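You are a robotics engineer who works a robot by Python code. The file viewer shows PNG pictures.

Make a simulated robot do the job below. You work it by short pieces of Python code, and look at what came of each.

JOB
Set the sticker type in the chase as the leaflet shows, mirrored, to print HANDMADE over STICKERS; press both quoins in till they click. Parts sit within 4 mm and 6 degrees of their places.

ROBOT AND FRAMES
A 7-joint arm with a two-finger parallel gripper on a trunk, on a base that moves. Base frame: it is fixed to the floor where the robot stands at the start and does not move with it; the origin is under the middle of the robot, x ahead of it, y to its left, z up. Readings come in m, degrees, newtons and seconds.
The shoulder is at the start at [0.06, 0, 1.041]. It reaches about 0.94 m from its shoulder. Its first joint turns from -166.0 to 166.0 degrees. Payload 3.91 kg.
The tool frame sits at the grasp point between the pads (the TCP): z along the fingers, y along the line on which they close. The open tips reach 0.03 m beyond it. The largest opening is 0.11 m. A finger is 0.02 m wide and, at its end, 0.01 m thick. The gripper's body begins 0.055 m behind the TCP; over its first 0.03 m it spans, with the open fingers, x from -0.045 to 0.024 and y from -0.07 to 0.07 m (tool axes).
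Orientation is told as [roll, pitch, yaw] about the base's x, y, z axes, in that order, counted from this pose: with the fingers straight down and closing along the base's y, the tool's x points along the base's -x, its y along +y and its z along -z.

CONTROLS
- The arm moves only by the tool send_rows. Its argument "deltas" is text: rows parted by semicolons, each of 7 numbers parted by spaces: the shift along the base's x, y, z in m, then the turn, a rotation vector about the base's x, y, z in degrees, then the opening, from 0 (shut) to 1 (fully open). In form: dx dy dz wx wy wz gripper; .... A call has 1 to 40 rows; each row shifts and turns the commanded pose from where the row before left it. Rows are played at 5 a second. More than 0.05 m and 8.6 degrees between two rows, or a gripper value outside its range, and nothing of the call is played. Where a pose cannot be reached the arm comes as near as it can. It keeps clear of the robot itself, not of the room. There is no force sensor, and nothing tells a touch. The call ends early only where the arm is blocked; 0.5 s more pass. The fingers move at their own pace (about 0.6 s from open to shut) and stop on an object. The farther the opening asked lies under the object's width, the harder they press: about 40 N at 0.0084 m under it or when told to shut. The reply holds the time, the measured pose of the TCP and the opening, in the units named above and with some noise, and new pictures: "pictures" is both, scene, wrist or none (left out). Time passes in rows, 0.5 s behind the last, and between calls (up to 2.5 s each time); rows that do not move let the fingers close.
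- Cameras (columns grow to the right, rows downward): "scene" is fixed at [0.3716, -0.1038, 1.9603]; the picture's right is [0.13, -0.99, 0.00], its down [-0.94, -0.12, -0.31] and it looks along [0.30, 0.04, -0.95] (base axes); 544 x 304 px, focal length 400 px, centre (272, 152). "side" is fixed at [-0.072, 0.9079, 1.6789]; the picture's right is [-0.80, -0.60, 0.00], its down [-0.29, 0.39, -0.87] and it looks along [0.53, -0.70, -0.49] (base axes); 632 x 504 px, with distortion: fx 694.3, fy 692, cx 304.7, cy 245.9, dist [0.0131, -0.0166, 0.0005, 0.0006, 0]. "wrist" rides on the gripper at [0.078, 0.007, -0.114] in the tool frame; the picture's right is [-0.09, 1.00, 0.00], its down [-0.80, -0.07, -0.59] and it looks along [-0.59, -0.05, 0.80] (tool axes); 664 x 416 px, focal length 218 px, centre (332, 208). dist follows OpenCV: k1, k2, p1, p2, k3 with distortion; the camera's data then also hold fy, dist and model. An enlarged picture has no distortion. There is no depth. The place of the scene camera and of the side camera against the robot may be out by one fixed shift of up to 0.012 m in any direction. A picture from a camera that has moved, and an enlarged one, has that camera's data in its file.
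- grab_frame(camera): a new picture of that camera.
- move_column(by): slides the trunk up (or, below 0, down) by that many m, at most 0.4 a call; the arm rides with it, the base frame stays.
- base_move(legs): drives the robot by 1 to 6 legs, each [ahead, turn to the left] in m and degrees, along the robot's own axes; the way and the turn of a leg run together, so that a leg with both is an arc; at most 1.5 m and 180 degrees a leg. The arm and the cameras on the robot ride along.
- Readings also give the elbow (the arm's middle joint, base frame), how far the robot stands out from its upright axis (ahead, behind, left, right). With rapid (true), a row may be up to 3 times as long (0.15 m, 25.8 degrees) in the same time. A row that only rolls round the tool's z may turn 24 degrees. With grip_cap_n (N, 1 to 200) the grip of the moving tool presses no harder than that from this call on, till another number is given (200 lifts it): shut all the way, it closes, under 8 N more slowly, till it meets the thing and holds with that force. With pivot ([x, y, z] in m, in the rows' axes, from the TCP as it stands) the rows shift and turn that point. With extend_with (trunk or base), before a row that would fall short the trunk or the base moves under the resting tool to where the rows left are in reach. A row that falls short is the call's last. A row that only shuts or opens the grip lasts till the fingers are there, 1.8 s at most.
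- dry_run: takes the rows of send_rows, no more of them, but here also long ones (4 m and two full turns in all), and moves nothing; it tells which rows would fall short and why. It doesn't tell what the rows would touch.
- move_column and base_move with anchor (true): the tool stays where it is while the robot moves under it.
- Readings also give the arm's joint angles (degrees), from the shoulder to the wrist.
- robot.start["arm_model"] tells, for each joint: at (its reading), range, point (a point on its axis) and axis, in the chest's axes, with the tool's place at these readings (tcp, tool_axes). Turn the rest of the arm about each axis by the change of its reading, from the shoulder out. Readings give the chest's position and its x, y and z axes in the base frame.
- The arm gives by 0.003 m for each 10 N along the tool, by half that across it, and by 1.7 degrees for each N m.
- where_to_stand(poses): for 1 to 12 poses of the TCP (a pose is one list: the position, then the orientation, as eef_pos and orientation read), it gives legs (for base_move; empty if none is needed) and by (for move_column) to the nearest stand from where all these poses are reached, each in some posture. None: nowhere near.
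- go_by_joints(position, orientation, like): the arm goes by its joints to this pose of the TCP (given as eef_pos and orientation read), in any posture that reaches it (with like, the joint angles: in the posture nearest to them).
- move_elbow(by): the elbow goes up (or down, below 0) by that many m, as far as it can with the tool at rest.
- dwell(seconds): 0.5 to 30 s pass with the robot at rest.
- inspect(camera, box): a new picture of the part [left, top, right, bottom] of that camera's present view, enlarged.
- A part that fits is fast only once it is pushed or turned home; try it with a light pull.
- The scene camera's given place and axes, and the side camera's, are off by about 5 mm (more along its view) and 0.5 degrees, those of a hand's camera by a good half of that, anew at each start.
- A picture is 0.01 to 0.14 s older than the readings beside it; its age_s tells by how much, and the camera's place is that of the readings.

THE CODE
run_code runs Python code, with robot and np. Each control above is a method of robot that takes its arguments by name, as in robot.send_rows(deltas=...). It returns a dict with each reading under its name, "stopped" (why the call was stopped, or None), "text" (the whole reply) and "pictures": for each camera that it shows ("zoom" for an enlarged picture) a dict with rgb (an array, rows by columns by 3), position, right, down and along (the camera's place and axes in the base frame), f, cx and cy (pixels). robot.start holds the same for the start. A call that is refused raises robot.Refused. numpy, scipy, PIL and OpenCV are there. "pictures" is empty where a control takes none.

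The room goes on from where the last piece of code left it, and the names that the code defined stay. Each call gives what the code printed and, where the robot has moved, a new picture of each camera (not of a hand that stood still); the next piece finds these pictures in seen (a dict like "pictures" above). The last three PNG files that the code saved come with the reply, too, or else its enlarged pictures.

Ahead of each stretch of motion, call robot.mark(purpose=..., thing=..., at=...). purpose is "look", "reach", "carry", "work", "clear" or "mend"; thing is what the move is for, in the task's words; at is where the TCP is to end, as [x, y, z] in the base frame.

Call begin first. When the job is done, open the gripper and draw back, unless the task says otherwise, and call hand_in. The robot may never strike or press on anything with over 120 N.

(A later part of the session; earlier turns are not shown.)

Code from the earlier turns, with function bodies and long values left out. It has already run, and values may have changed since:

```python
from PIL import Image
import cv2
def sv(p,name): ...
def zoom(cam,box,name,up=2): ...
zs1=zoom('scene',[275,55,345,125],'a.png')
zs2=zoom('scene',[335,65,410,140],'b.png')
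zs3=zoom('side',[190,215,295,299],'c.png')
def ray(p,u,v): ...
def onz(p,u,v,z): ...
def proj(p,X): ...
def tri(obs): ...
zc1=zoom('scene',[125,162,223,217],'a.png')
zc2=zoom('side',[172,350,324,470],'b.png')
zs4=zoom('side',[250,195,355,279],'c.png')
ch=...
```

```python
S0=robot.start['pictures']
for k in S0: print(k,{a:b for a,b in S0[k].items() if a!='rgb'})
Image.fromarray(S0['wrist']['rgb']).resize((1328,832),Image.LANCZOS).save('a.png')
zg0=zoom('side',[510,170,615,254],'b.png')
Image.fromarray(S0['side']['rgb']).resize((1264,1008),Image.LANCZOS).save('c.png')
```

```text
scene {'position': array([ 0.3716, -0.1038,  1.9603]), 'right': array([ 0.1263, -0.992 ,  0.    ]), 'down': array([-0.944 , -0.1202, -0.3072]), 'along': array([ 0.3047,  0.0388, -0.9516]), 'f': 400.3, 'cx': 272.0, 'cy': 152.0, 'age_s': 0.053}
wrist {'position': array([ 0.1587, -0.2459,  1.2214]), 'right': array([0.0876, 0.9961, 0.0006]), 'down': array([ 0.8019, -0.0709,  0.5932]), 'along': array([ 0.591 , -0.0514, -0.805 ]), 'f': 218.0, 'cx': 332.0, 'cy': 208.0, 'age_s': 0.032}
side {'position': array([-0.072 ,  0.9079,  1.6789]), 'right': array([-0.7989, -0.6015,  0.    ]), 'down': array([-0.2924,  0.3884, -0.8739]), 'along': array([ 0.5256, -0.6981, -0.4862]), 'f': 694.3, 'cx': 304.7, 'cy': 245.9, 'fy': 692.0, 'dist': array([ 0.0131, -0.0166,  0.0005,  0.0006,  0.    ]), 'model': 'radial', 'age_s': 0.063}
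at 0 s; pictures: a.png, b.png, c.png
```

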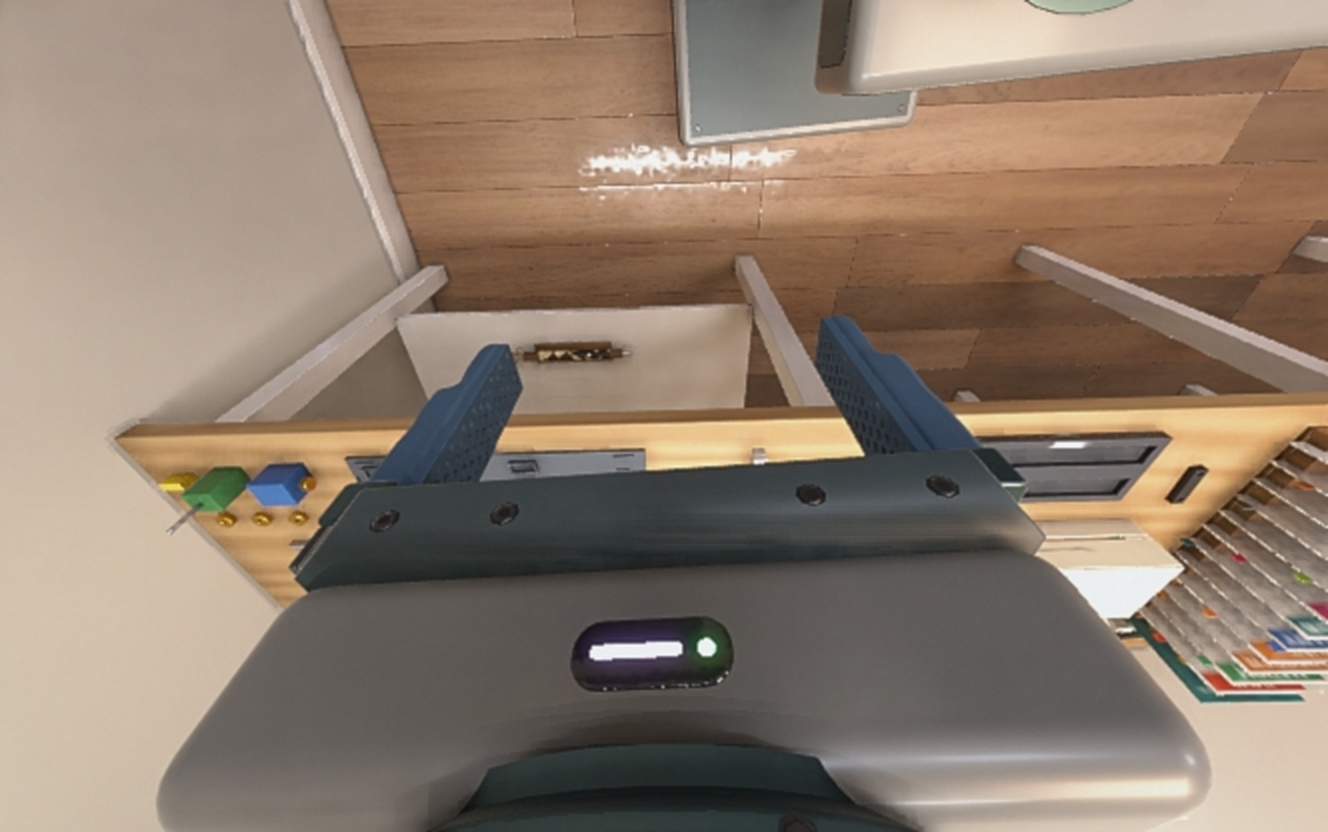

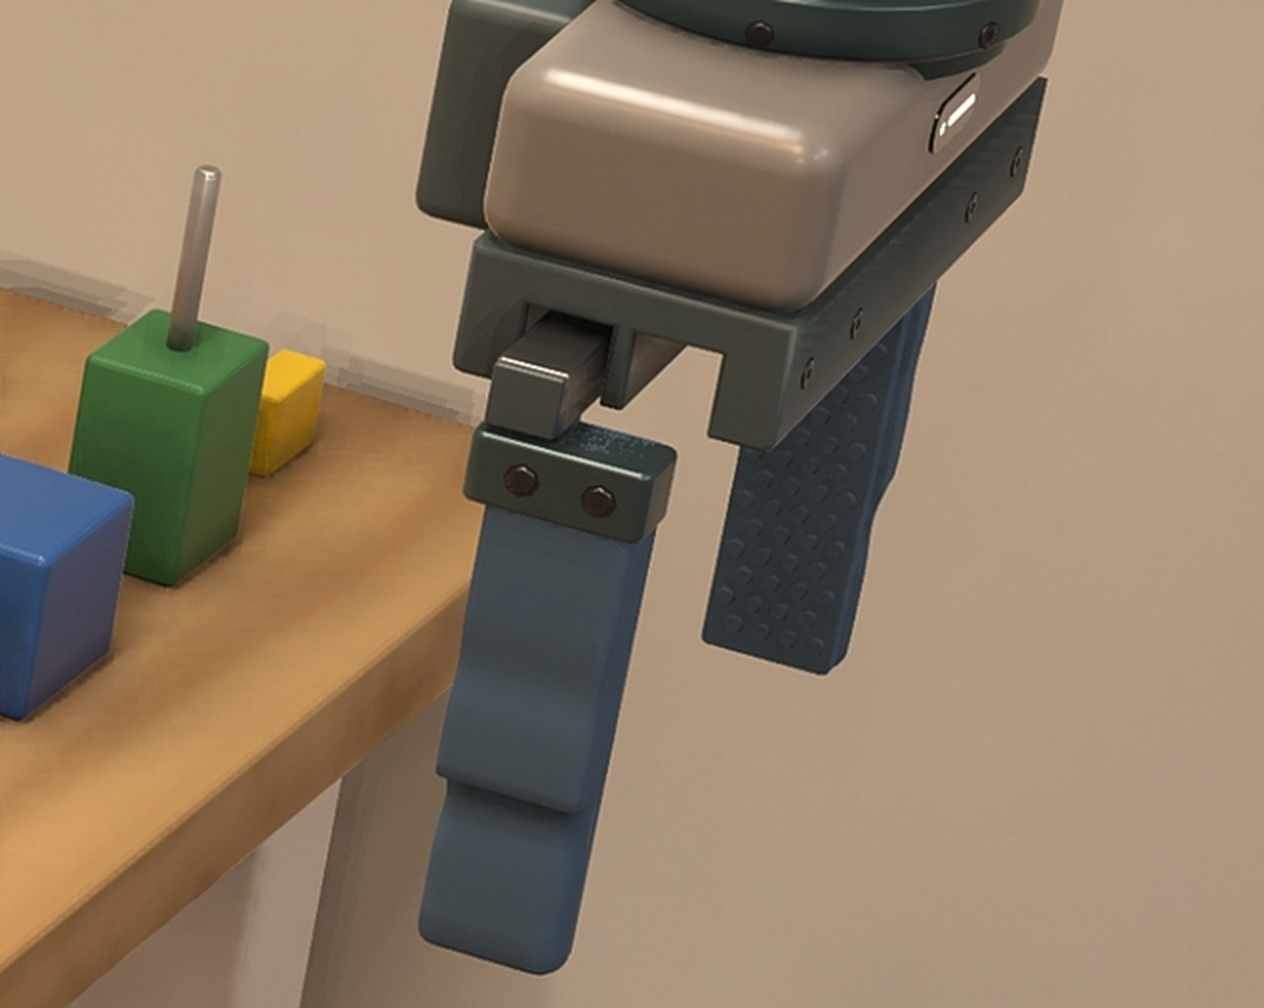

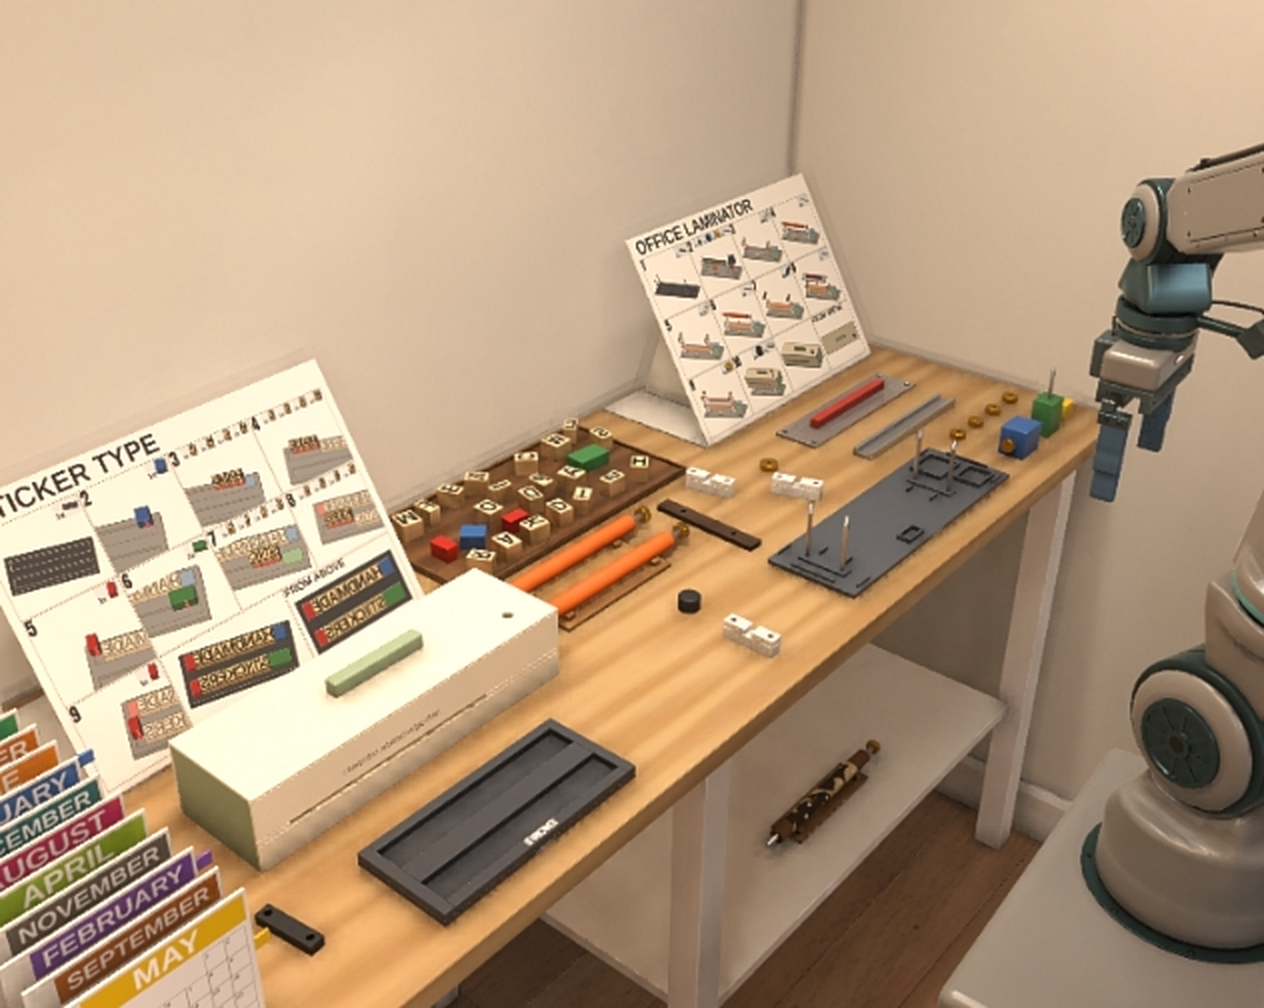

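```python
w=S0['wrist']; sc=S0['scene']; sd=S0['side']
print('leg feet',[onz(w,u/2,v/2,0) for u,v in [(735,258),(752,256),(1020,250),(1035,247),(442,267),(425,268)]])
for z in (0.05,0.1,0.2): print('base',z,[onz(w,u/2,v/2,z) for u,v in [(683,145),(912,122)]])
print('platform',[onz(w,u/2,v/2,0.88) for u,v in [(862,82),(1320,42),(820,90)]], [onz(sd,u/2,v/2,0.88) for u,v in [(940,1000),(1115,750)]])
print('table front',[onz(sc,u,v,0.812) for u,v in [(0,187),(272,236),(440,270),(540,291)]])
print('table back',[onz(zs1,u/2,v/2,0.812) for u,v in [(330,5),(700,62),(1080,118)]],[onz(zs2,u/2,v/2,0.812) for u,v in [(400,10),(1000,106)]])
print('tray',[onz(zs1,u/2,v/2,0.82) for u,v in [(311,33),(213,521)]],[onz(zs2,u/2,v/2,0.82) for u,v in [(822,110),(779,583)]])
print('leaflet',tri([(sc,267,12),(sd,314/2,359/2)]), onz(sc,260,105,0.812))
print('laminator',tri([(sc,257,118),(sd,472/2,568/2)]),tri([(sc,249,154),(sd,557/2,607/2)]),tri([(sc,117,131),(sd,248/2,800/2)]))
poses=[[0.98,-0.39,0.86,0,0,0],[0.99,-0.09,0.86,0,0,-90],[0.61,0.31,0.86,0,0,-90],[0.55,0.1,0.86,0,0,-90]]
print(robot.where_to_stand(poses=poses)['text'])
print(robot.where_to_stand(poses=poses[1:])['text'])
```

```text
leg feet [array([ 0.5355, -0.0824,  0.    ]), array([ 0.5342, -0.0361,  0.    ]), array([0.5821, 0.6893, 0.    ]), array([0.5775, 0.7267, 0.    ]), array([ 0.4887, -0.8934,  0.    ]), array([ 0.4872, -0.9415,  0.    ])]
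base 0.05 [array([ 0.2549, -0.2099,  0.05  ]), array([0.256 , 0.3016, 0.05  ])]
base 0.1 [array([ 0.2508, -0.2114,  0.1   ]), array([0.2519, 0.2782, 0.1   ])]
base 0.2 [array([ 0.2426, -0.2145,  0.2   ]), array([0.2436, 0.2315, 0.2   ])]
platform [array([ 0.1632, -0.1225,  0.88  ]), array([0.1678, 0.1463, 0.88  ]), array([ 0.1649, -0.148 ,  0.88  ])] [array([0.1537, 0.2163, 0.88  ]), array([ 0.1497, -0.1315,  0.88  ])]
table front [array([0.5316, 0.7205, 0.812 ]), array([ 0.4921, -0.0885,  0.812 ]), array([ 0.4591, -0.5588,  0.812 ]), array([ 0.4383, -0.8276,  0.812 ])]
table back [array([ 1.0734, -0.0584,  0.812 ]), array([ 1.0667, -0.1986,  0.812 ]), array([ 1.061 , -0.3408,  0.812 ])] [array([ 1.0626, -0.2859,  0.812 ]), array([ 1.0497, -0.524 ,  0.812 ])]
tray [array([ 1.0558, -0.0531,  0.82  ]), array([ 0.8558, -0.0418,  0.82  ])] [array([ 1.0344, -0.4518,  0.82  ]), array([ 0.8339, -0.4405,  0.82  ])]
leaflet (array([ 1.0293, -0.0094,  1.0732]), [np.float64(0.006976953992675487), np.float64(0.006976953992676063)]) [ 0.888  -0.0001  0.812 ]
laminator (array([ 0.807 , -0.0066,  0.8871]), [np.float64(0.005605049213131854), np.float64(0.005605049213131854)]) (array([ 0.6915, -0.0014,  0.8878]), [np.float64(0.01005277374418195), np.float64(0.010052773744181799)]) (array([0.7131, 0.3817, 0.8899]), [np.float64(0.008566214881922838), np.float64(0.008566214881922836)])
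legs: [[0.0, -38.7], [0.4802, 0.0], [0.0, 98.7]]
by: 0.1
legs: [[0.0, -36.9], [0.375, 0.0], [0.0, 66.9]]
by: 0.1
at 0 s; pictures: scene, wrist, side
```

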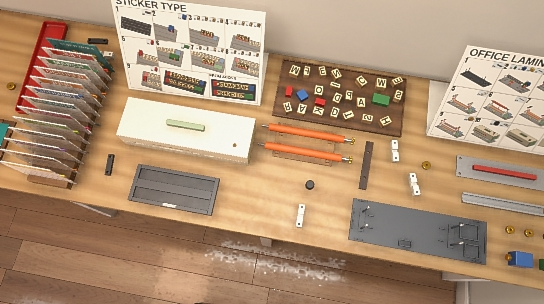

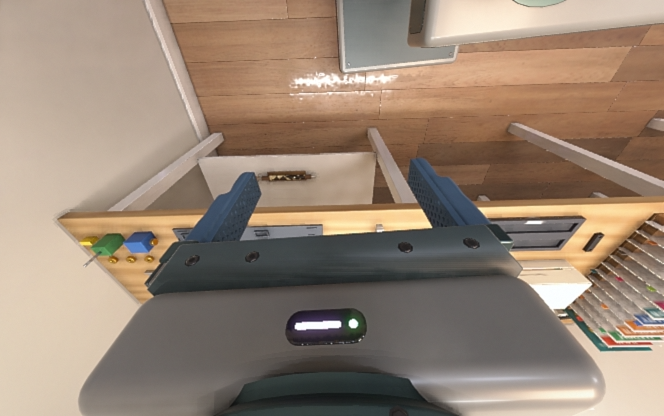

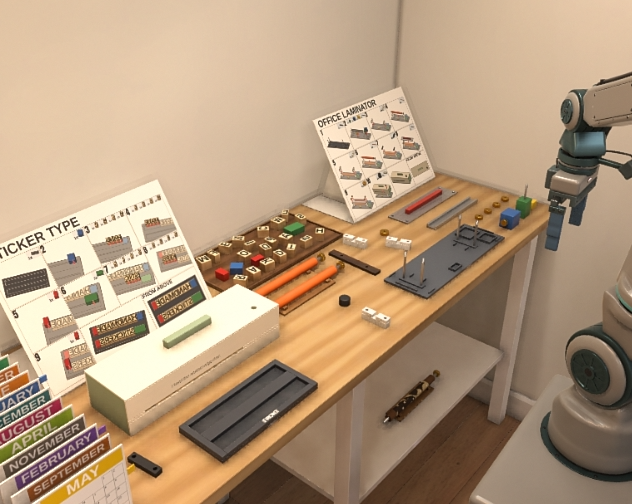

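```python
print('shelf',tri([(w,398/2,317/2),(sd,1005/2,710/2)]))
print('platform',tri([(w,862/2,82/2),(sd,1115/2,750/2)]))
print('leg R',tri([(w,442/2,267/2),(sd,975/2,840/2)]))
from scipy.spatial.transform import Rotation as Rot
from scipy.optimize import least_squares
AM=robot.start['arm_model']
q0=np.array(AM['at']);PT=np.array(AM['point']);AX=np.array(AM['axis']);AX/=np.linalg.norm(AX,axis=1)[:,None]
RNG=np.array(AM['range'])
R0=np.diag([-1.,1,-1])
def fk(q,all=False):
    R=np.eye(3);t=np.zeros(3);pts=[]
    for i in range(7):
        pts.append(R@PT[i]+t)
        Ri=Rot.from_rotvec(AX[i]*np.radians(q[i]-q0[i])).as_matrix()
        t=t+R@(PT[i]-Ri@PT[i]);R=R@Ri
    if all: return R@np.array(AM['tcp'])+t,R@R0,np.array(pts)
    return R@np.array(AM['tcp'])+t,R@R0
def Rof(o): return Rot.from_euler('xyz',o,degrees=True).as_matrix()@R0
def ik(p,o,base,qs,wreg=1e-4):
    bx,by,bh,bz=base
    Rb=Rot.from_euler('z',bh,degrees=True).as_matrix()
    pl=Rb.T@(np.array(p)-[bx,by,bz]);Rl=Rb.T@Rof(o)
    def f(q):
        a,R=fk(q);return np.r_[(a-pl)*10,Rot.from_matrix(R@Rl.T).as_rotvec(),wreg*(q-qs)]
    r=least_squares(f,np.clip(qs,RNG[:,0]+.1,RNG[:,1]-.1),bounds=(RNG[:,0],RNG[:,1]))
    return r.x,np.linalg.norm(r.fun[:3])/10
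for q4 in (2,10,20,30,40):
    a,R,pts=fk([0,0,0,q4,0,0,0],True);print(q4,np.linalg.norm(pts[5]-pts[1]))
zs5=zoom('side',[440,330,632,504],'a.png')
zoom('wrist',[320,0,520,125],'b.png')
```

```text
shelf (array([ 0.4907, -0.8651,  0.3133]), [np.float64(0.010629219972547302), np.float64(0.010629219972547335)])
platform (array([ 0.1559, -0.1254,  0.8843]), [np.float64(0.007341946378647015), np.float64(0.007341946378646972)])
leg R (array([ 0.4942, -0.8907,  0.0047]), [np.float64(0.006623559149773057), np.float64(0.006623559149773108)])
2 0.7311853390256191
10 0.733795733920576
20 0.7320398528656507
30 0.7247219702499268
40 0.711898064530991
at 0 s; pictures: a.png, b.png
```

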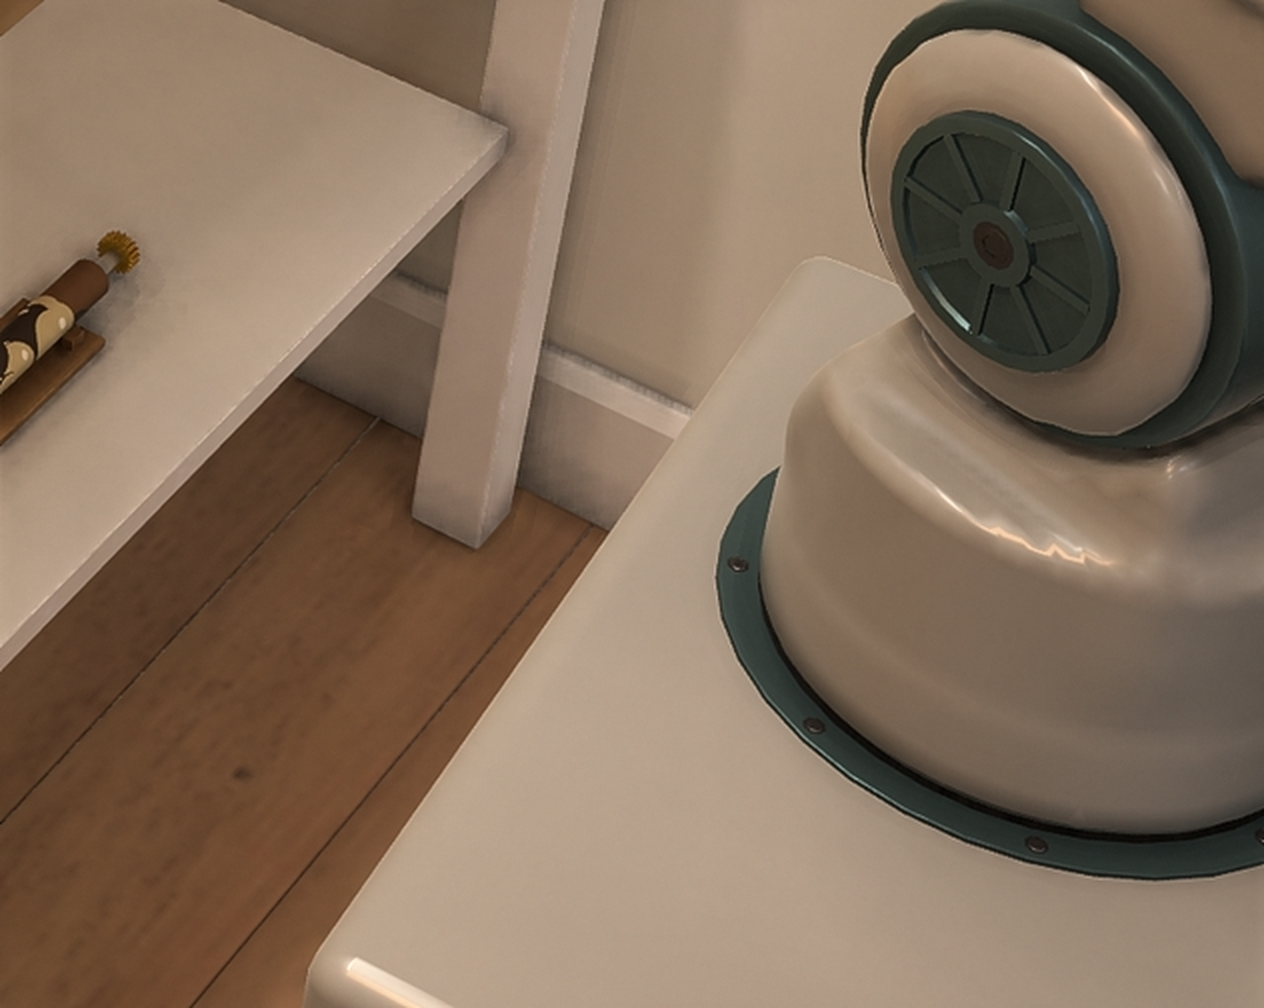

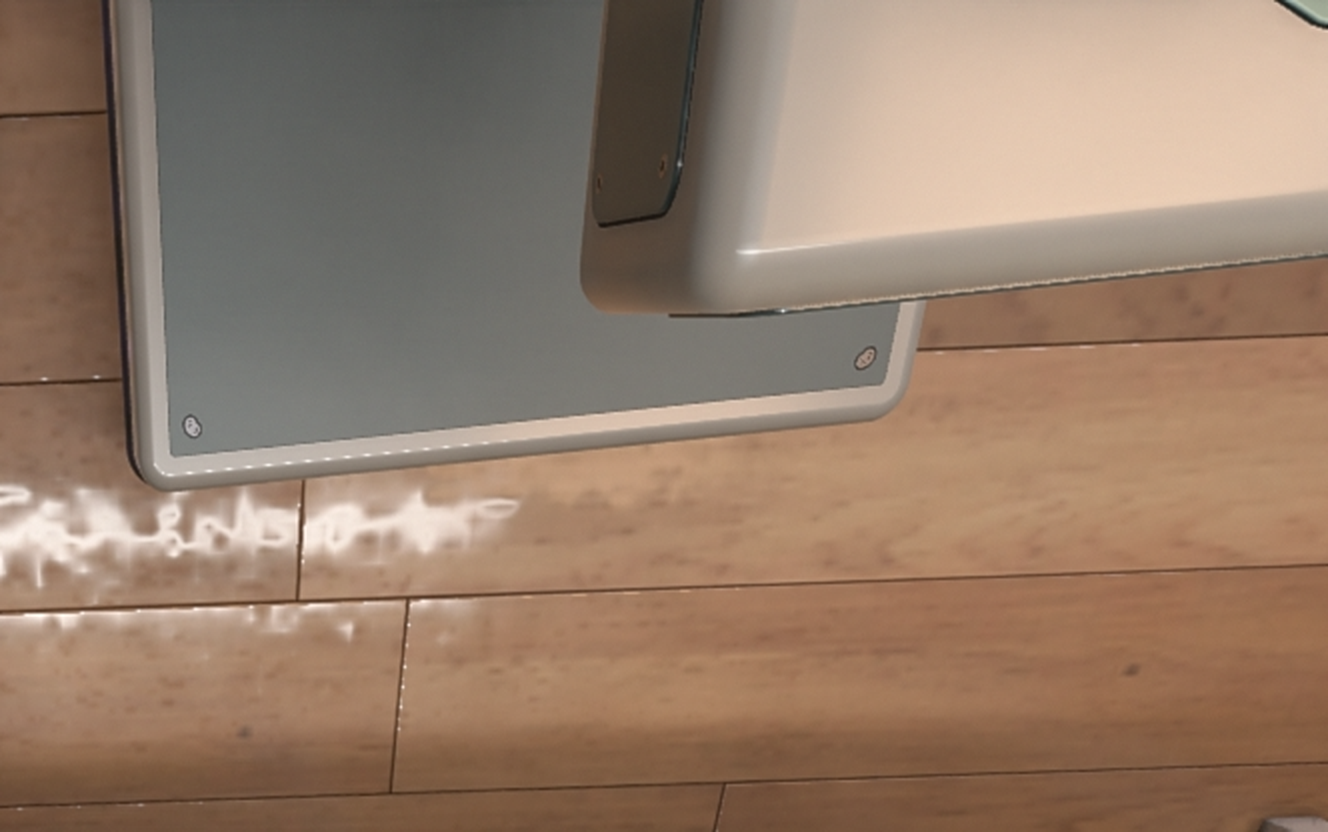

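```python
def tiles(cam,boxes):
    return [robot.inspect(camera=cam,box=b)['pictures']['zoom'] for b in boxes]
def ortho(ps,z,x0,x1,y0,y1,res=0.00025):
    xs=np.arange(x1,x0,-res);ys=np.arange(y1,y0,-res)
    X,Y=np.meshgrid(xs,ys,indexing='ij');P=np.stack([X,Y,np.full_like(X,z)],-1)
    acc=np.zeros(X.shape+(3,));wt=np.zeros(X.shape)
    for p in ps:
        uv=(proj(p,P)-0.5).astype(np.float32);H,W=p['rgb'].shape[:2]
        im=cv2.remap(p['rgb'],uv[...,0],uv[...,1],cv2.INTER_CUBIC)
        m=np.clip(np.minimum(np.minimum(uv[...,0]-2,W-3-uv[...,0]),np.minimum(uv[...,1]-2,H-3-uv[...,1])),0,20)
        acc+=im*m[...,None];wt+=m
    return (acc/np.maximum(wt,1e-6)[...,None]).astype(np.uint8)
trayboxes=[[270,56,360,106],[325,62,415,112],[266,85,356,135],[322,90,412,140]]
TS0=tiles('scene',trayboxes)
O=ortho(TS0,0.841,0.82,1.06,-0.46,-0.03,0.00033)
Image.fromarray(O).save('a.png');print(O.shape)
```

```text
(728, 1304, 3)
at 0 s; pictures: a.png
```

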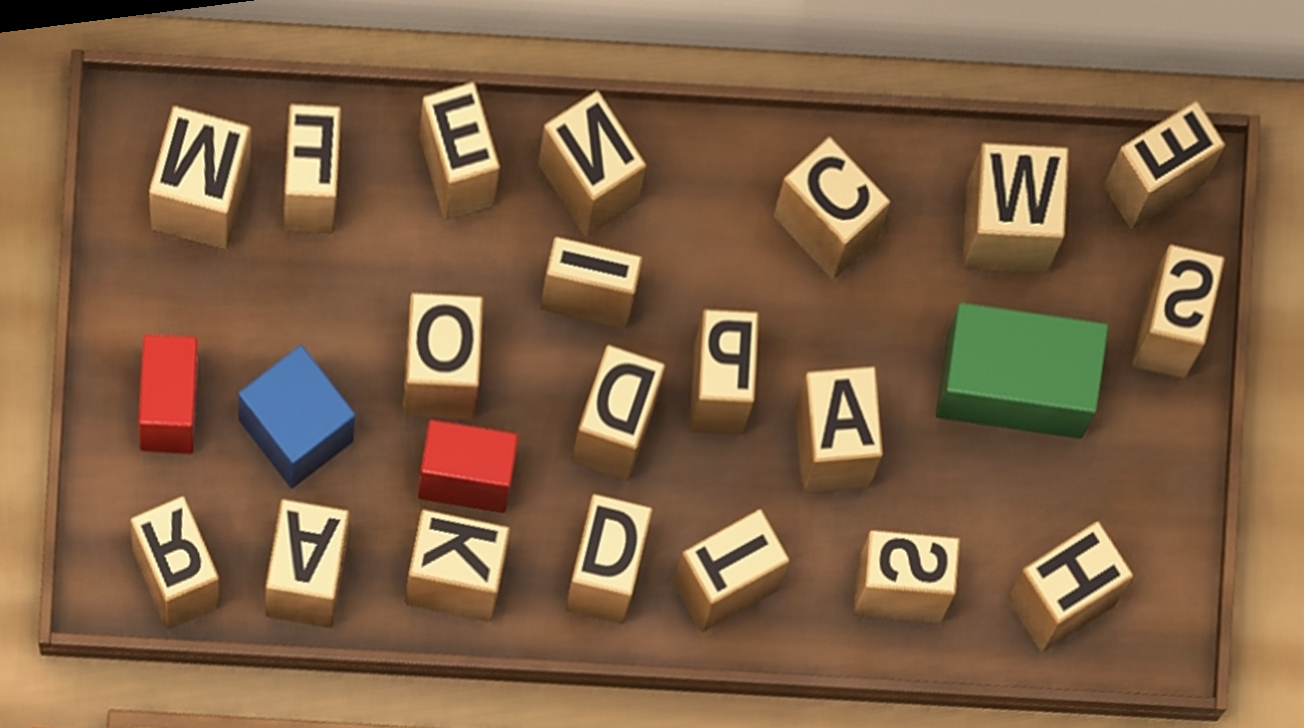

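```python
from scipy import ndimage as ndi
names={'M':(204,157),'F':(312,150),'E1':(460,130),'N':(595,143),'C':(836,191),'W':(1024,190),'E2':(1172,152),'S1':(1190,294),'I':(594,266),'O':(445,338),'P':(730,355),'D1':(625,396),'A1':(845,413),'R':(174,548),'A2':(311,548),'K':(462,548),'D2':(614,544),'T':(735,556),'S2':(912,562),'H':(1080,570),'Q1':(169,380),'Q2':(470,452),'blue':(297,403),'green':(1028,358)}
init={k:np.array([1.06-v*0.00033,-0.03-u*0.00033]) for k,(u,v) in names.items()}
res=0.0002
OO=ortho(TS0,0.841,0.82,1.06,-0.46,-0.03,res)
for k in ('blue','Q1','Q2','green','M','A1'):
    c=init[k];i,j=int((1.06-c[0])/res),int((-0.03-c[1])/res)
    print(k,OO[i,j],[tuple(int(t) for t in OO[i+d,j]) for d in range(40,130,12)])
def crop(k,h=130):
    c=init[k];i,j=int((1.06-c[0])/res),int((-0.03-c[1])/res);return OO[i-h:i+h,j-h:j+h]
Image.fromarray(np.vstack([np.hstack([crop(k) for k in ('blue','Q1','Q2')]),np.hstack([crop(k) for k in ('S1','S2','H')])])).resize((1560,1040),Image.LANCZOS).save('a.png')
```

```text
blue [ 82 123 180] [(83, 125, 181), (82, 124, 181), (83, 124, 182), (84, 125, 182), (90, 130, 185), (37, 43, 61), (40, 39, 48), (38, 36, 46)]
Q1 [223  64  55] [(226, 65, 55), (225, 64, 55), (225, 64, 55), (165, 41, 31), (126, 30, 19), (106, 24, 13), (96, 21, 13), (104, 73, 58)]
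Q2 [222  64  55] [(221, 69, 61), (99, 21, 13), (89, 23, 15), (85, 22, 14), (77, 20, 9), (84, 60, 45), (186, 159, 114), (62, 51, 36)]
green [ 84 140  80] [(84, 141, 81), (85, 142, 81), (82, 139, 79), (47, 83, 41), (46, 73, 38), (42, 66, 36), (36, 60, 31), (85, 69, 51)]
M [173 165 136] [(255, 243, 201), (215, 205, 170), (252, 242, 194), (247, 221, 164), (165, 118, 75), (152, 108, 69), (144, 101, 64), (133, 95, 61)]
A1 [244 224 170] [(246, 225, 172), (247, 226, 173), (249, 228, 174), (171, 129, 78), (114, 80, 47), (108, 75, 46), (98, 71, 45), (84, 62, 40)]
at 0 s; pictures: a.png
```

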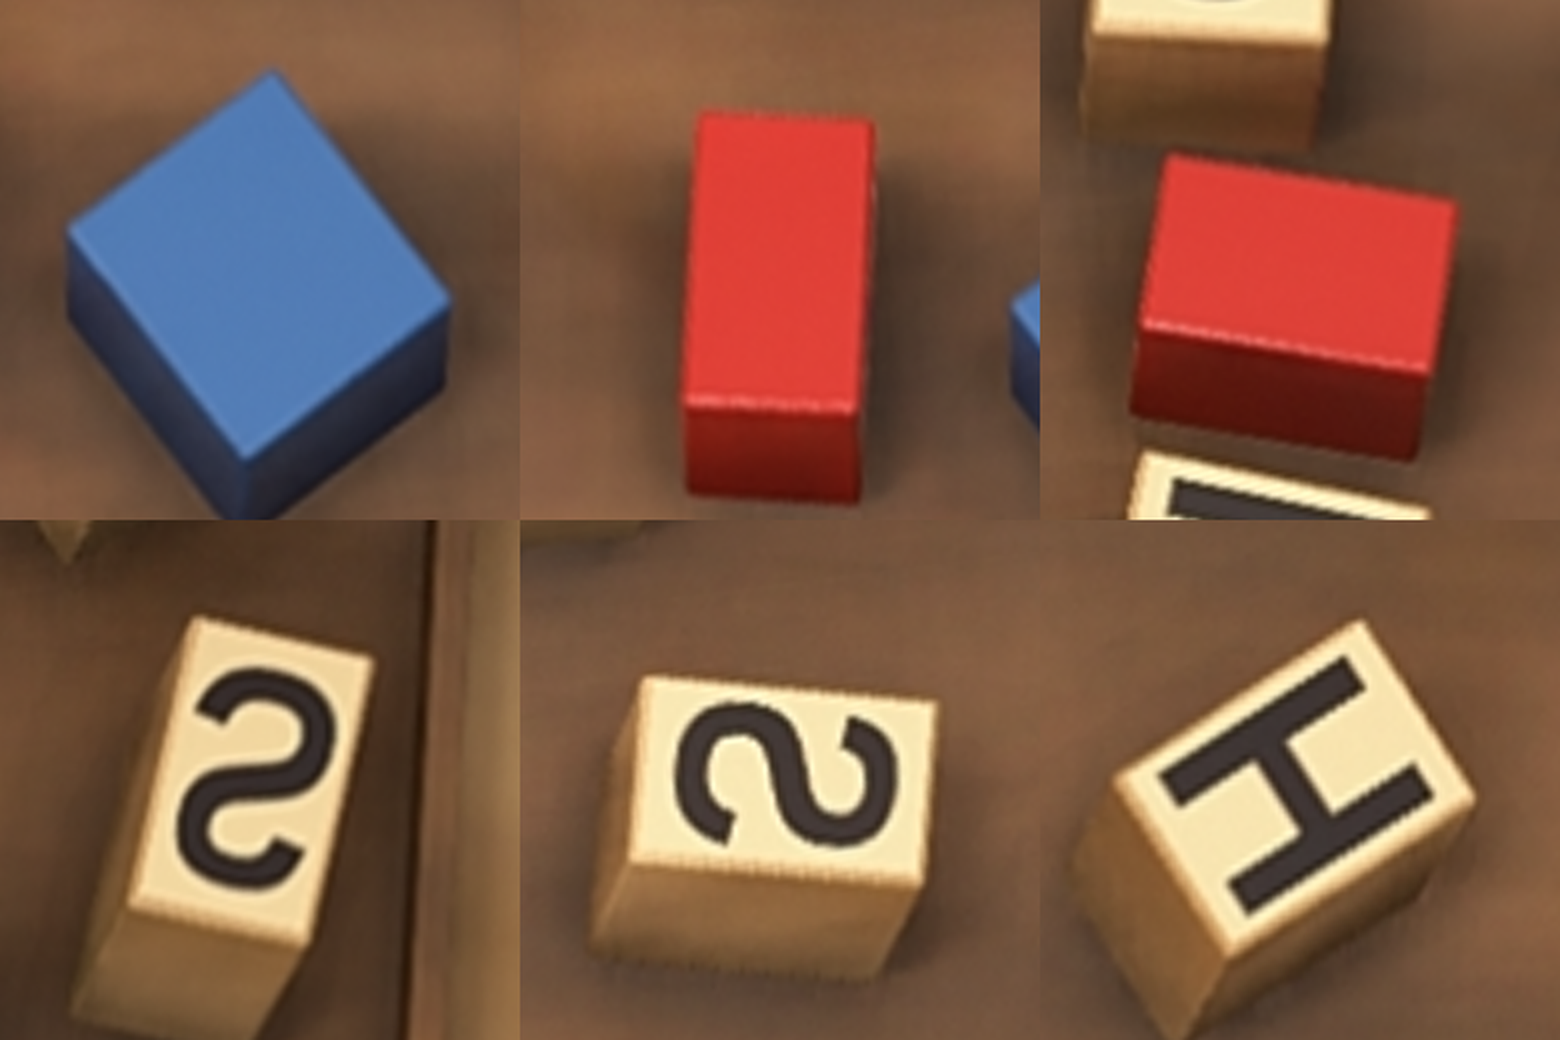

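```python
def topmask(k,O):
    O=O.astype(float);r,g,b=O[...,0],O[...,1],O[...,2]
    if k=='blue': return (b>128)&(b>r+30)
    if k=='green': return (g>110)&(g>r+20)
    if k[0]=='Q': return (r>180)&(g<110)
    return (g>165)&(r>190)
# up-direction guesses in the plan picture (deg, 90 = picture up = +x)
upg={'M':258,'F':90,'E1':285,'N':120,'C':305,'W':90,'E2':35,'S1':258,'I':170,'O':90,'P':90,'D1':72,'A1':92,'R':290,'A2':262,'K':170,'D2':260,'T':210,'S2':176,'H':33,'Q1':90,'Q2':170,'blue':128,'green':82}
B={}
for k in names:
    m=ndi.binary_fill_holes(ndi.binary_closing(topmask(k,OO),iterations=2));lab,n=ndi.label(m)
    c=init[k];i,j=int((1.06-c[0])/res),int((-0.03-c[1])/res)
    mm=lab==lab[i,j];ii,jj=np.nonzero(mm)
    P=np.stack([1.06-ii*res,-0.03-jj*res],-1)
    g=np.radians(upg[k]-90)
    best=None
    for a in g+np.radians(np.arange(-15,15,0.1)):
        u=np.array([np.cos(a),np.sin(a)]);v=np.array([-u[1],u[0]])
        pu=np.percentile(P@u,[1,99]);pv=np.percentile(P@v,[1,99])
        ar=np.ptp(pu)*np.ptp(pv)
        if best is None or ar<best[0]: best=(ar,a,u*pu.mean()+v*pv.mean(),np.ptp(pu)/.98,np.ptp(pv)/.98)
    B[k]=dict(c=best[2],a=(np.degrees(best[1])+180)%360-180,L=best[3],W=best[4])
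    print(k,B[k]['c'],'up %.1f L %.1f W %.1f'%(B[k]['a'],best[3]*1e3,best[4]*1e3))
def face(ps,c,a,z,h=0.018,res=0.0001):
    a=np.radians(a);u=np.array([np.cos(a),np.sin(a),0]);v=np.array([-u[1],u[0],0])
    s=np.arange(h,-h,-res);P=np.array([c[0],c[1],z])+s[:,None,None]*u+s[None,:,None]*v
    acc=np.zeros(P.shape);wt=np.zeros(P.shape[:2])
    for p in ps:
        uv=(proj(p,P)-0.5).astype(np.float32);H,W=p['rgb'].shape[:2]
        im=cv2.remap(p['rgb'],uv[...,0],uv[...,1],cv2.INTER_CUBIC)
        m=np.clip(np.minimum(np.minimum(uv[...,0]-2,W-3-uv[...,0]),np.minimum(uv[...,1]-2,H-3-uv[...,1])),0,20)
        acc+=im*m[...,None];wt+=m
    return (acc/np.maximum(wt,1e-6)[...,None]).astype(np.uint8)
r1=['E1','D2','A2','M','D1','N','A1','H'];r2=['S1','R','E2','K','C','I','T','S2']
im=np.vstack([np.hstack([face(TS0,B[k]['c'],B[k]['a'],0.841,res=0.0002) for k in r]) for r in (r1,r2)])
Image.fromarray(im).save('a.png')
im=np.hstack([face(TS0,B[k]['c'],B[k]['a'],0.841) for k in ('S1','S2','N','H')]);Image.fromarray(im).save('b.png')
zl=zoom('side',[145,270,215,326],'c.png')
```

```text
M [ 1.0074 -0.0957] up 164.3 L 29.5 W 26.0
F [ 1.0104 -0.1331] up -3.3 L 29.5 W 16.3
E1 [ 1.0164 -0.1821] up -162.9 L 29.3 W 17.2
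N [ 1.0123 -0.2262] up 33.7 L 28.9 W 20.6
C [ 0.9974 -0.3062] up -136.8 L 29.0 W 20.0
W [ 0.9973 -0.3675] up -3.0 L 29.1 W 27.5
E2 [ 1.0119 -0.4168] up -57.6 L 29.1 W 16.7
S1 [ 0.9631 -0.4216] up 167.2 L 28.8 W 17.9
I [ 0.9727 -0.2259] up 77.9 L 28.9 W 12.2
O [ 0.9481 -0.1766] up -2.6 L 29.1 W 23.0
P [ 0.9428 -0.2703] up -3.4 L 29.0 W 17.4
D1 [ 0.9293 -0.235 ] up -18.9 L 29.0 W 19.5
A1 [ 0.9236 -0.3085] up 5.1 L 28.9 W 22.0
R [ 0.8793 -0.0874] up -156.5 L 29.3 W 18.9
A2 [ 0.8789 -0.1313] up 169.9 L 29.5 W 22.1
K [ 0.8783 -0.1813] up 78.7 L 29.0 W 21.6
D2 [ 0.8804 -0.2318] up 167.5 L 29.5 W 19.6
T [ 0.8767 -0.2727] up 118.6 L 29.1 W 19.1
S2 [ 0.8746 -0.3309] up 85.6 L 29.2 W 18.2
H [ 0.8714 -0.3857] up -57.6 L 28.9 W 21.0
Q1 [ 0.9346 -0.0852] up -3.0 L 29.5 W 17.2
Q2 [ 0.9105 -0.1848] up 80.7 L 29.0 W 17.2
blue [ 0.9267 -0.1278] up 36.9 L 29.2 W 26.2
green [ 0.9421 -0.3689] up -7.6 L 29.3 W 49.4
at 0 s; pictures: a.png, b.png, c.png
```

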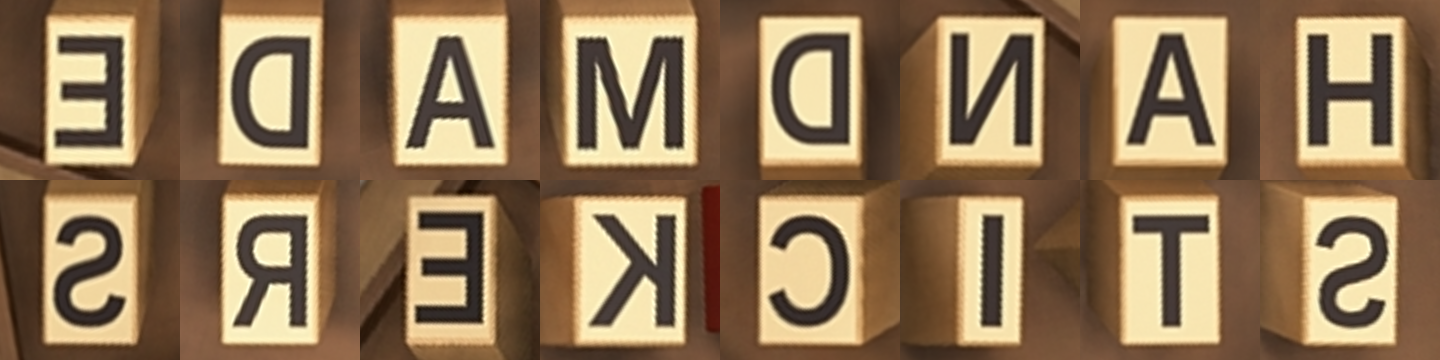

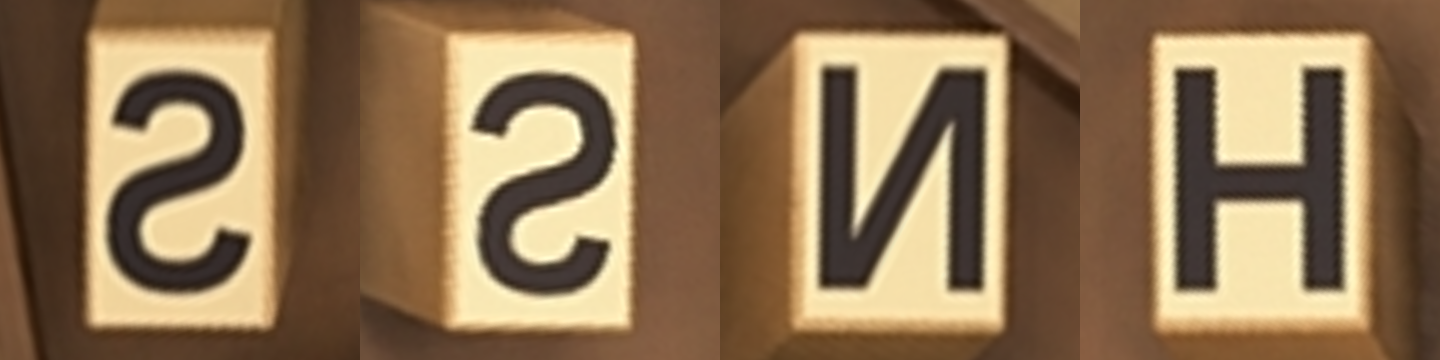

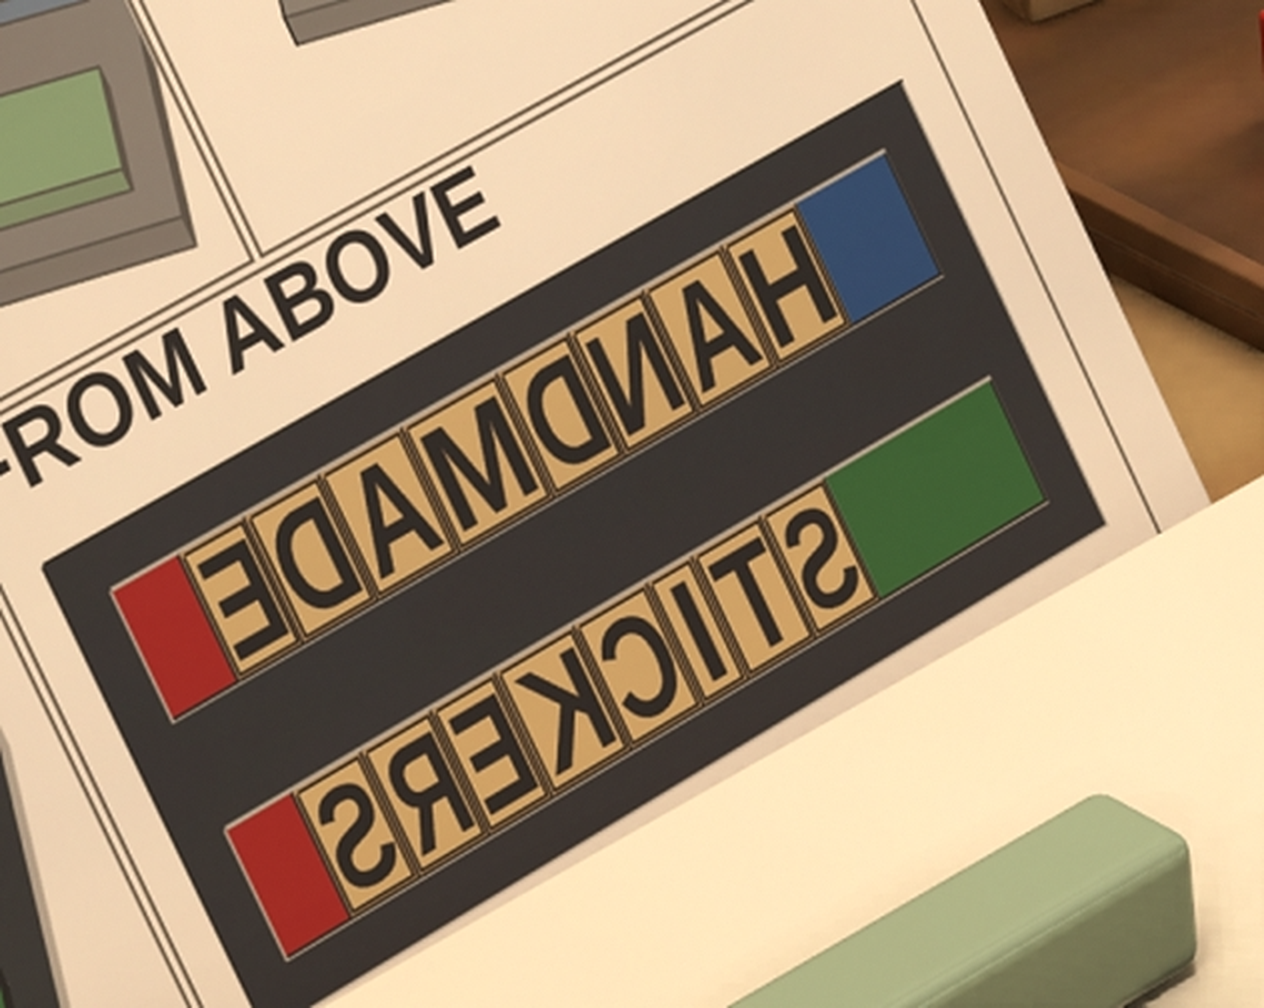

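```python
zw1=zoom('side',[345,120,450,204],'a.png')
zw2=zoom('wrist',[130,0,280,160],'b.png')
zw3=zoom('scene',[395,40,486,91],'c.png')
```

```text
at 0 s; pictures: a.png, b.png, c.png
```

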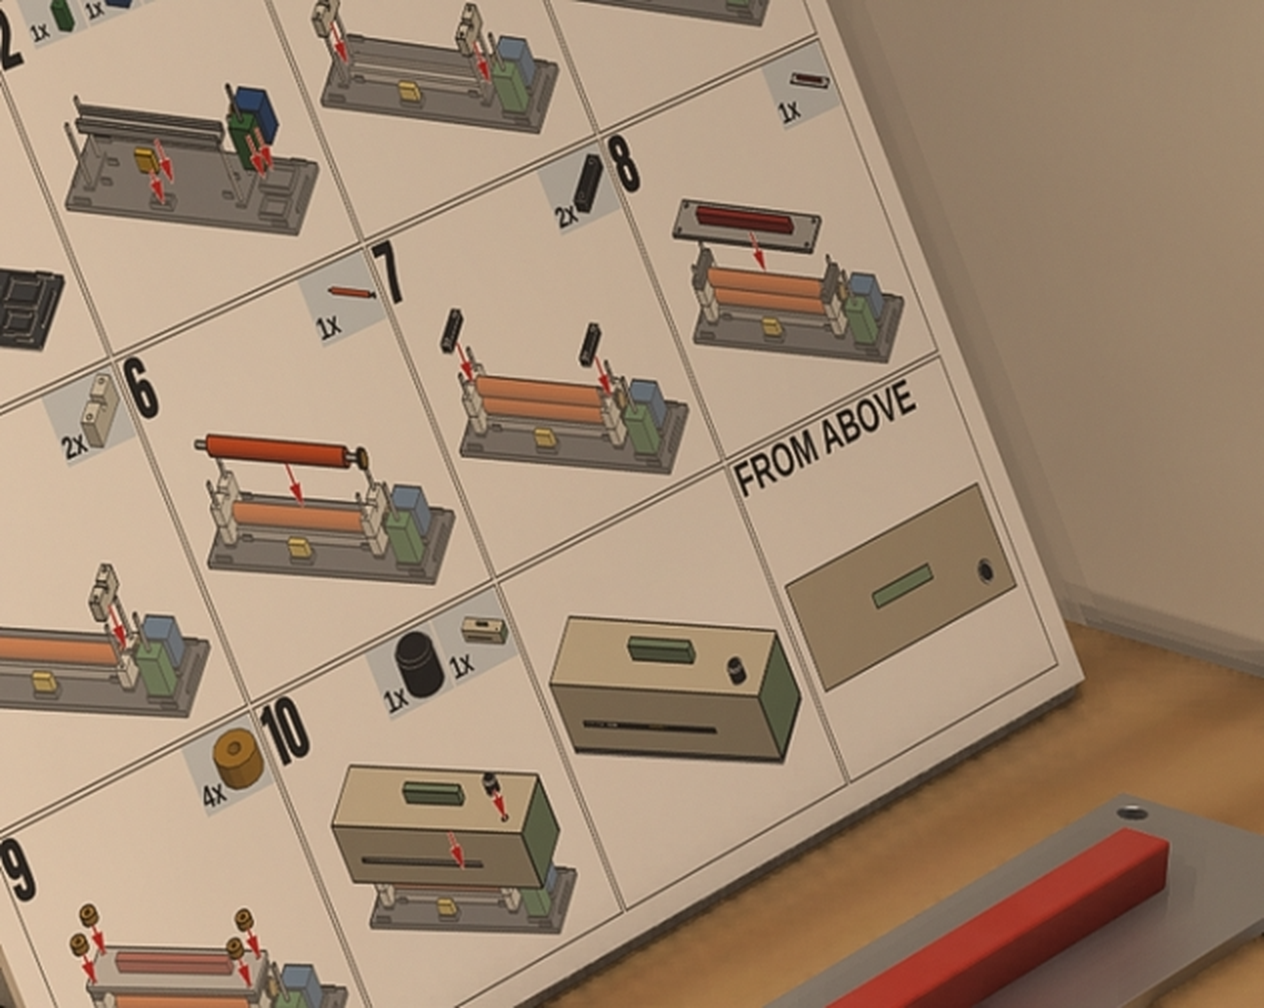

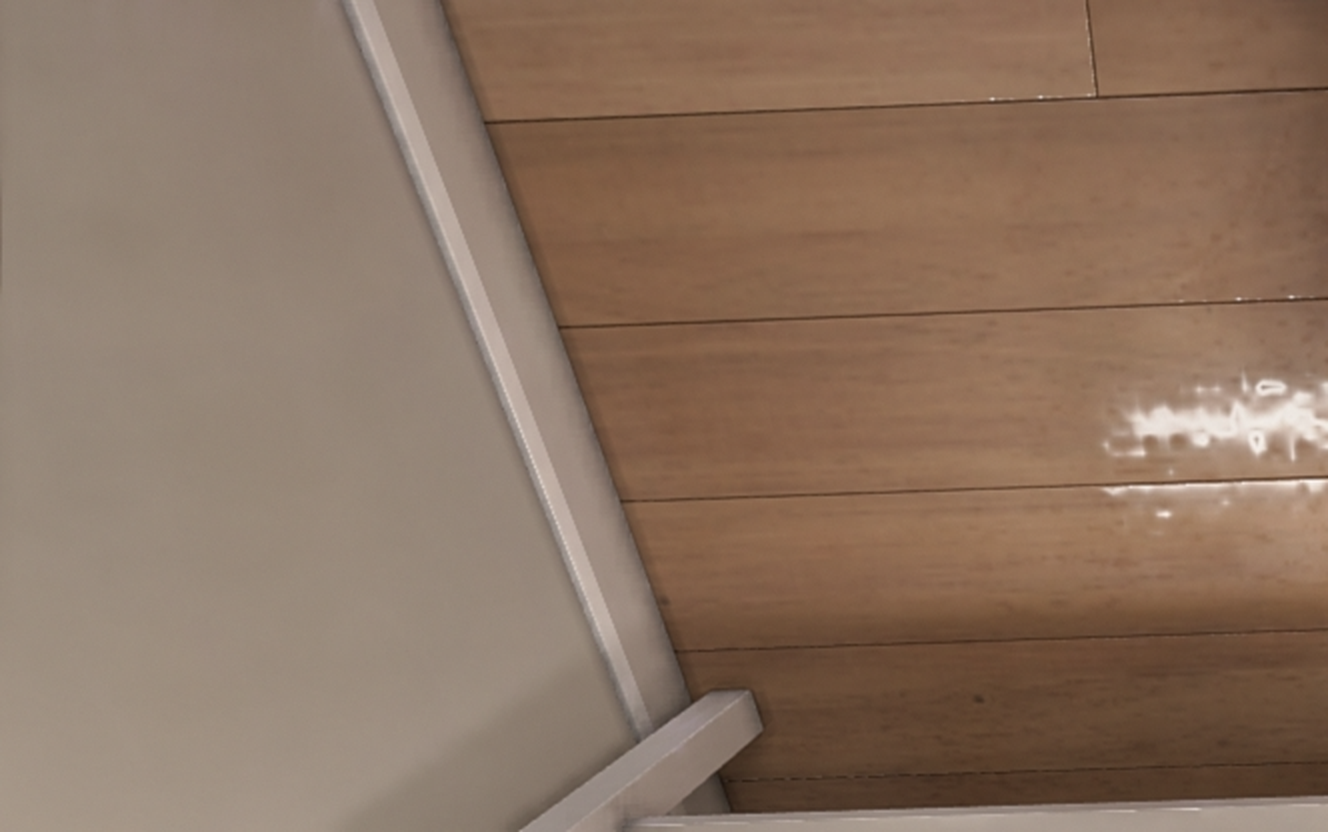

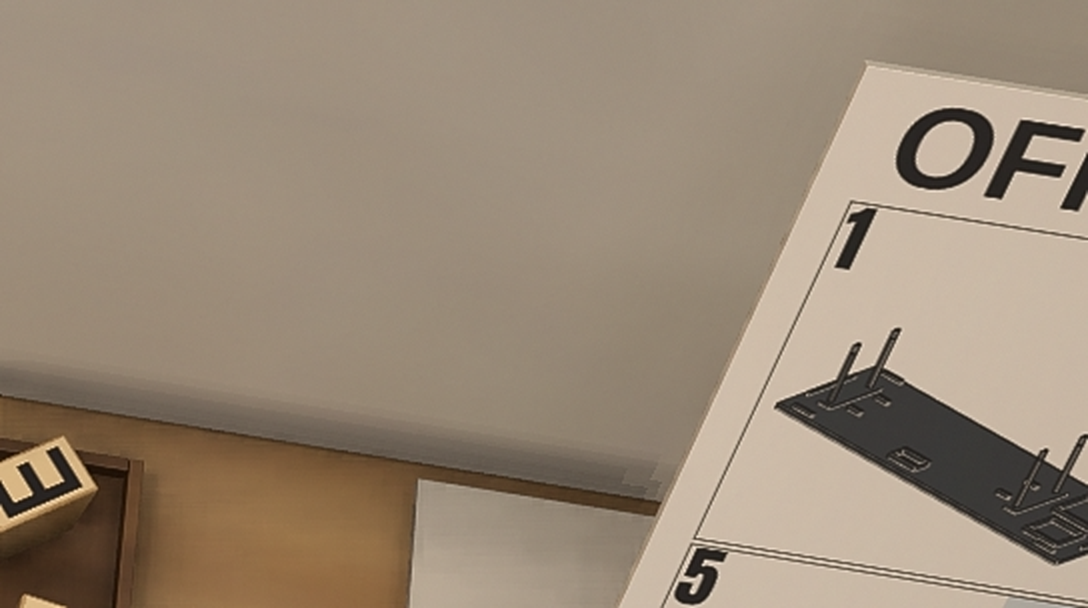

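```python
zw4=zoom('side',[370,0,440,90],'a.png')
print('skirt floor',[onz(zw2,u/2,v/2,0) for u,v in [(443,0),(560,327),(676,651),(730,812)]])
print('skirt floor side',[onz(zs5,u/2,v/2,0) for u,v in [(298,378),(515,487),(605,530)]])
for z in (0.08,0.1,0.12): print('skirt top',z,[onz(zw2,u/2,v/2,z) for u,v in [(342,0),(635,730)]],[onz(zs5,u/2,v/2,z) for u,v in [(550,345),(690,410)]])
print('table right edge',[onz(zw1,u/2,v/2,0.812) for u,v in [(1068,622),(1264,680)]],[onz(zg0,u/2,v/2,0.812) for u,v in [(0,287),(475,428)]])
print('table back (side)',[onz(zs4,u/2,v/2,0.812) for u,v in [(480,172),(790,12)]])
for u,v in [(794,170),(803,0)]:
    o,d=ray(sd,u/2,v/2)
    print([o+d*(y-o[1])/d[1] for y in (-0.98,-1.0,-1.02,-1.04)])
```

```text
skirt floor [array([-0.0569, -0.9211,  0.    ]), array([ 0.1569, -0.9336,  0.    ]), array([ 0.4388, -0.95  , -0.    ]), array([ 0.6161, -0.9645,  0.    ])]
skirt floor side [array([ 0.6143, -0.9731,  0.    ]), array([ 0.4682, -0.962 ,  0.    ]), array([ 0.4112, -0.9594,  0.    ])]
skirt top 0.08 [array([-0.0493, -0.9507,  0.08  ]), array([ 0.4922, -0.9786,  0.08  ])] [array([ 0.4744, -1.0007,  0.08  ]), array([ 0.3867, -0.9955,  0.08  ])]
skirt top 0.1 [array([-0.0456, -0.9384,  0.1   ]), array([ 0.4864, -0.9658,  0.1   ])] [array([ 0.4676, -0.9768,  0.1   ]), array([ 0.3809, -0.9717,  0.1   ])]
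skirt top 0.12 [array([-0.042, -0.926,  0.12 ]), array([ 0.4805, -0.9529,  0.12  ])] [array([ 0.4607, -0.9529,  0.12  ]), array([ 0.3752, -0.9479,  0.12  ])]
table right edge [array([ 0.8294, -0.9719,  0.812 ]), array([ 0.7702, -0.9681,  0.812 ])] [array([ 0.5716, -0.9564,  0.812 ]), array([ 0.449 , -0.9482,  0.812 ])]
table back (side) [array([ 1.0277, -0.4825,  0.812 ]), array([ 1.0219, -0.599 ,  0.812 ])]
[array([ 0.9876, -0.98  ,  1.0636]), array([ 0.9988, -1.    ,  1.0571]), array([ 1.0101, -1.02  ,  1.0506]), array([ 1.0213, -1.04  ,  1.0441])]
[array([ 0.9912, -0.98  ,  1.3184]), array([ 1.0025, -1.    ,  1.3146]), array([ 1.0138, -1.02  ,  1.3108]), array([ 1.025, -1.04 ,  1.307])]
at 0 s; pictures: a.png
```

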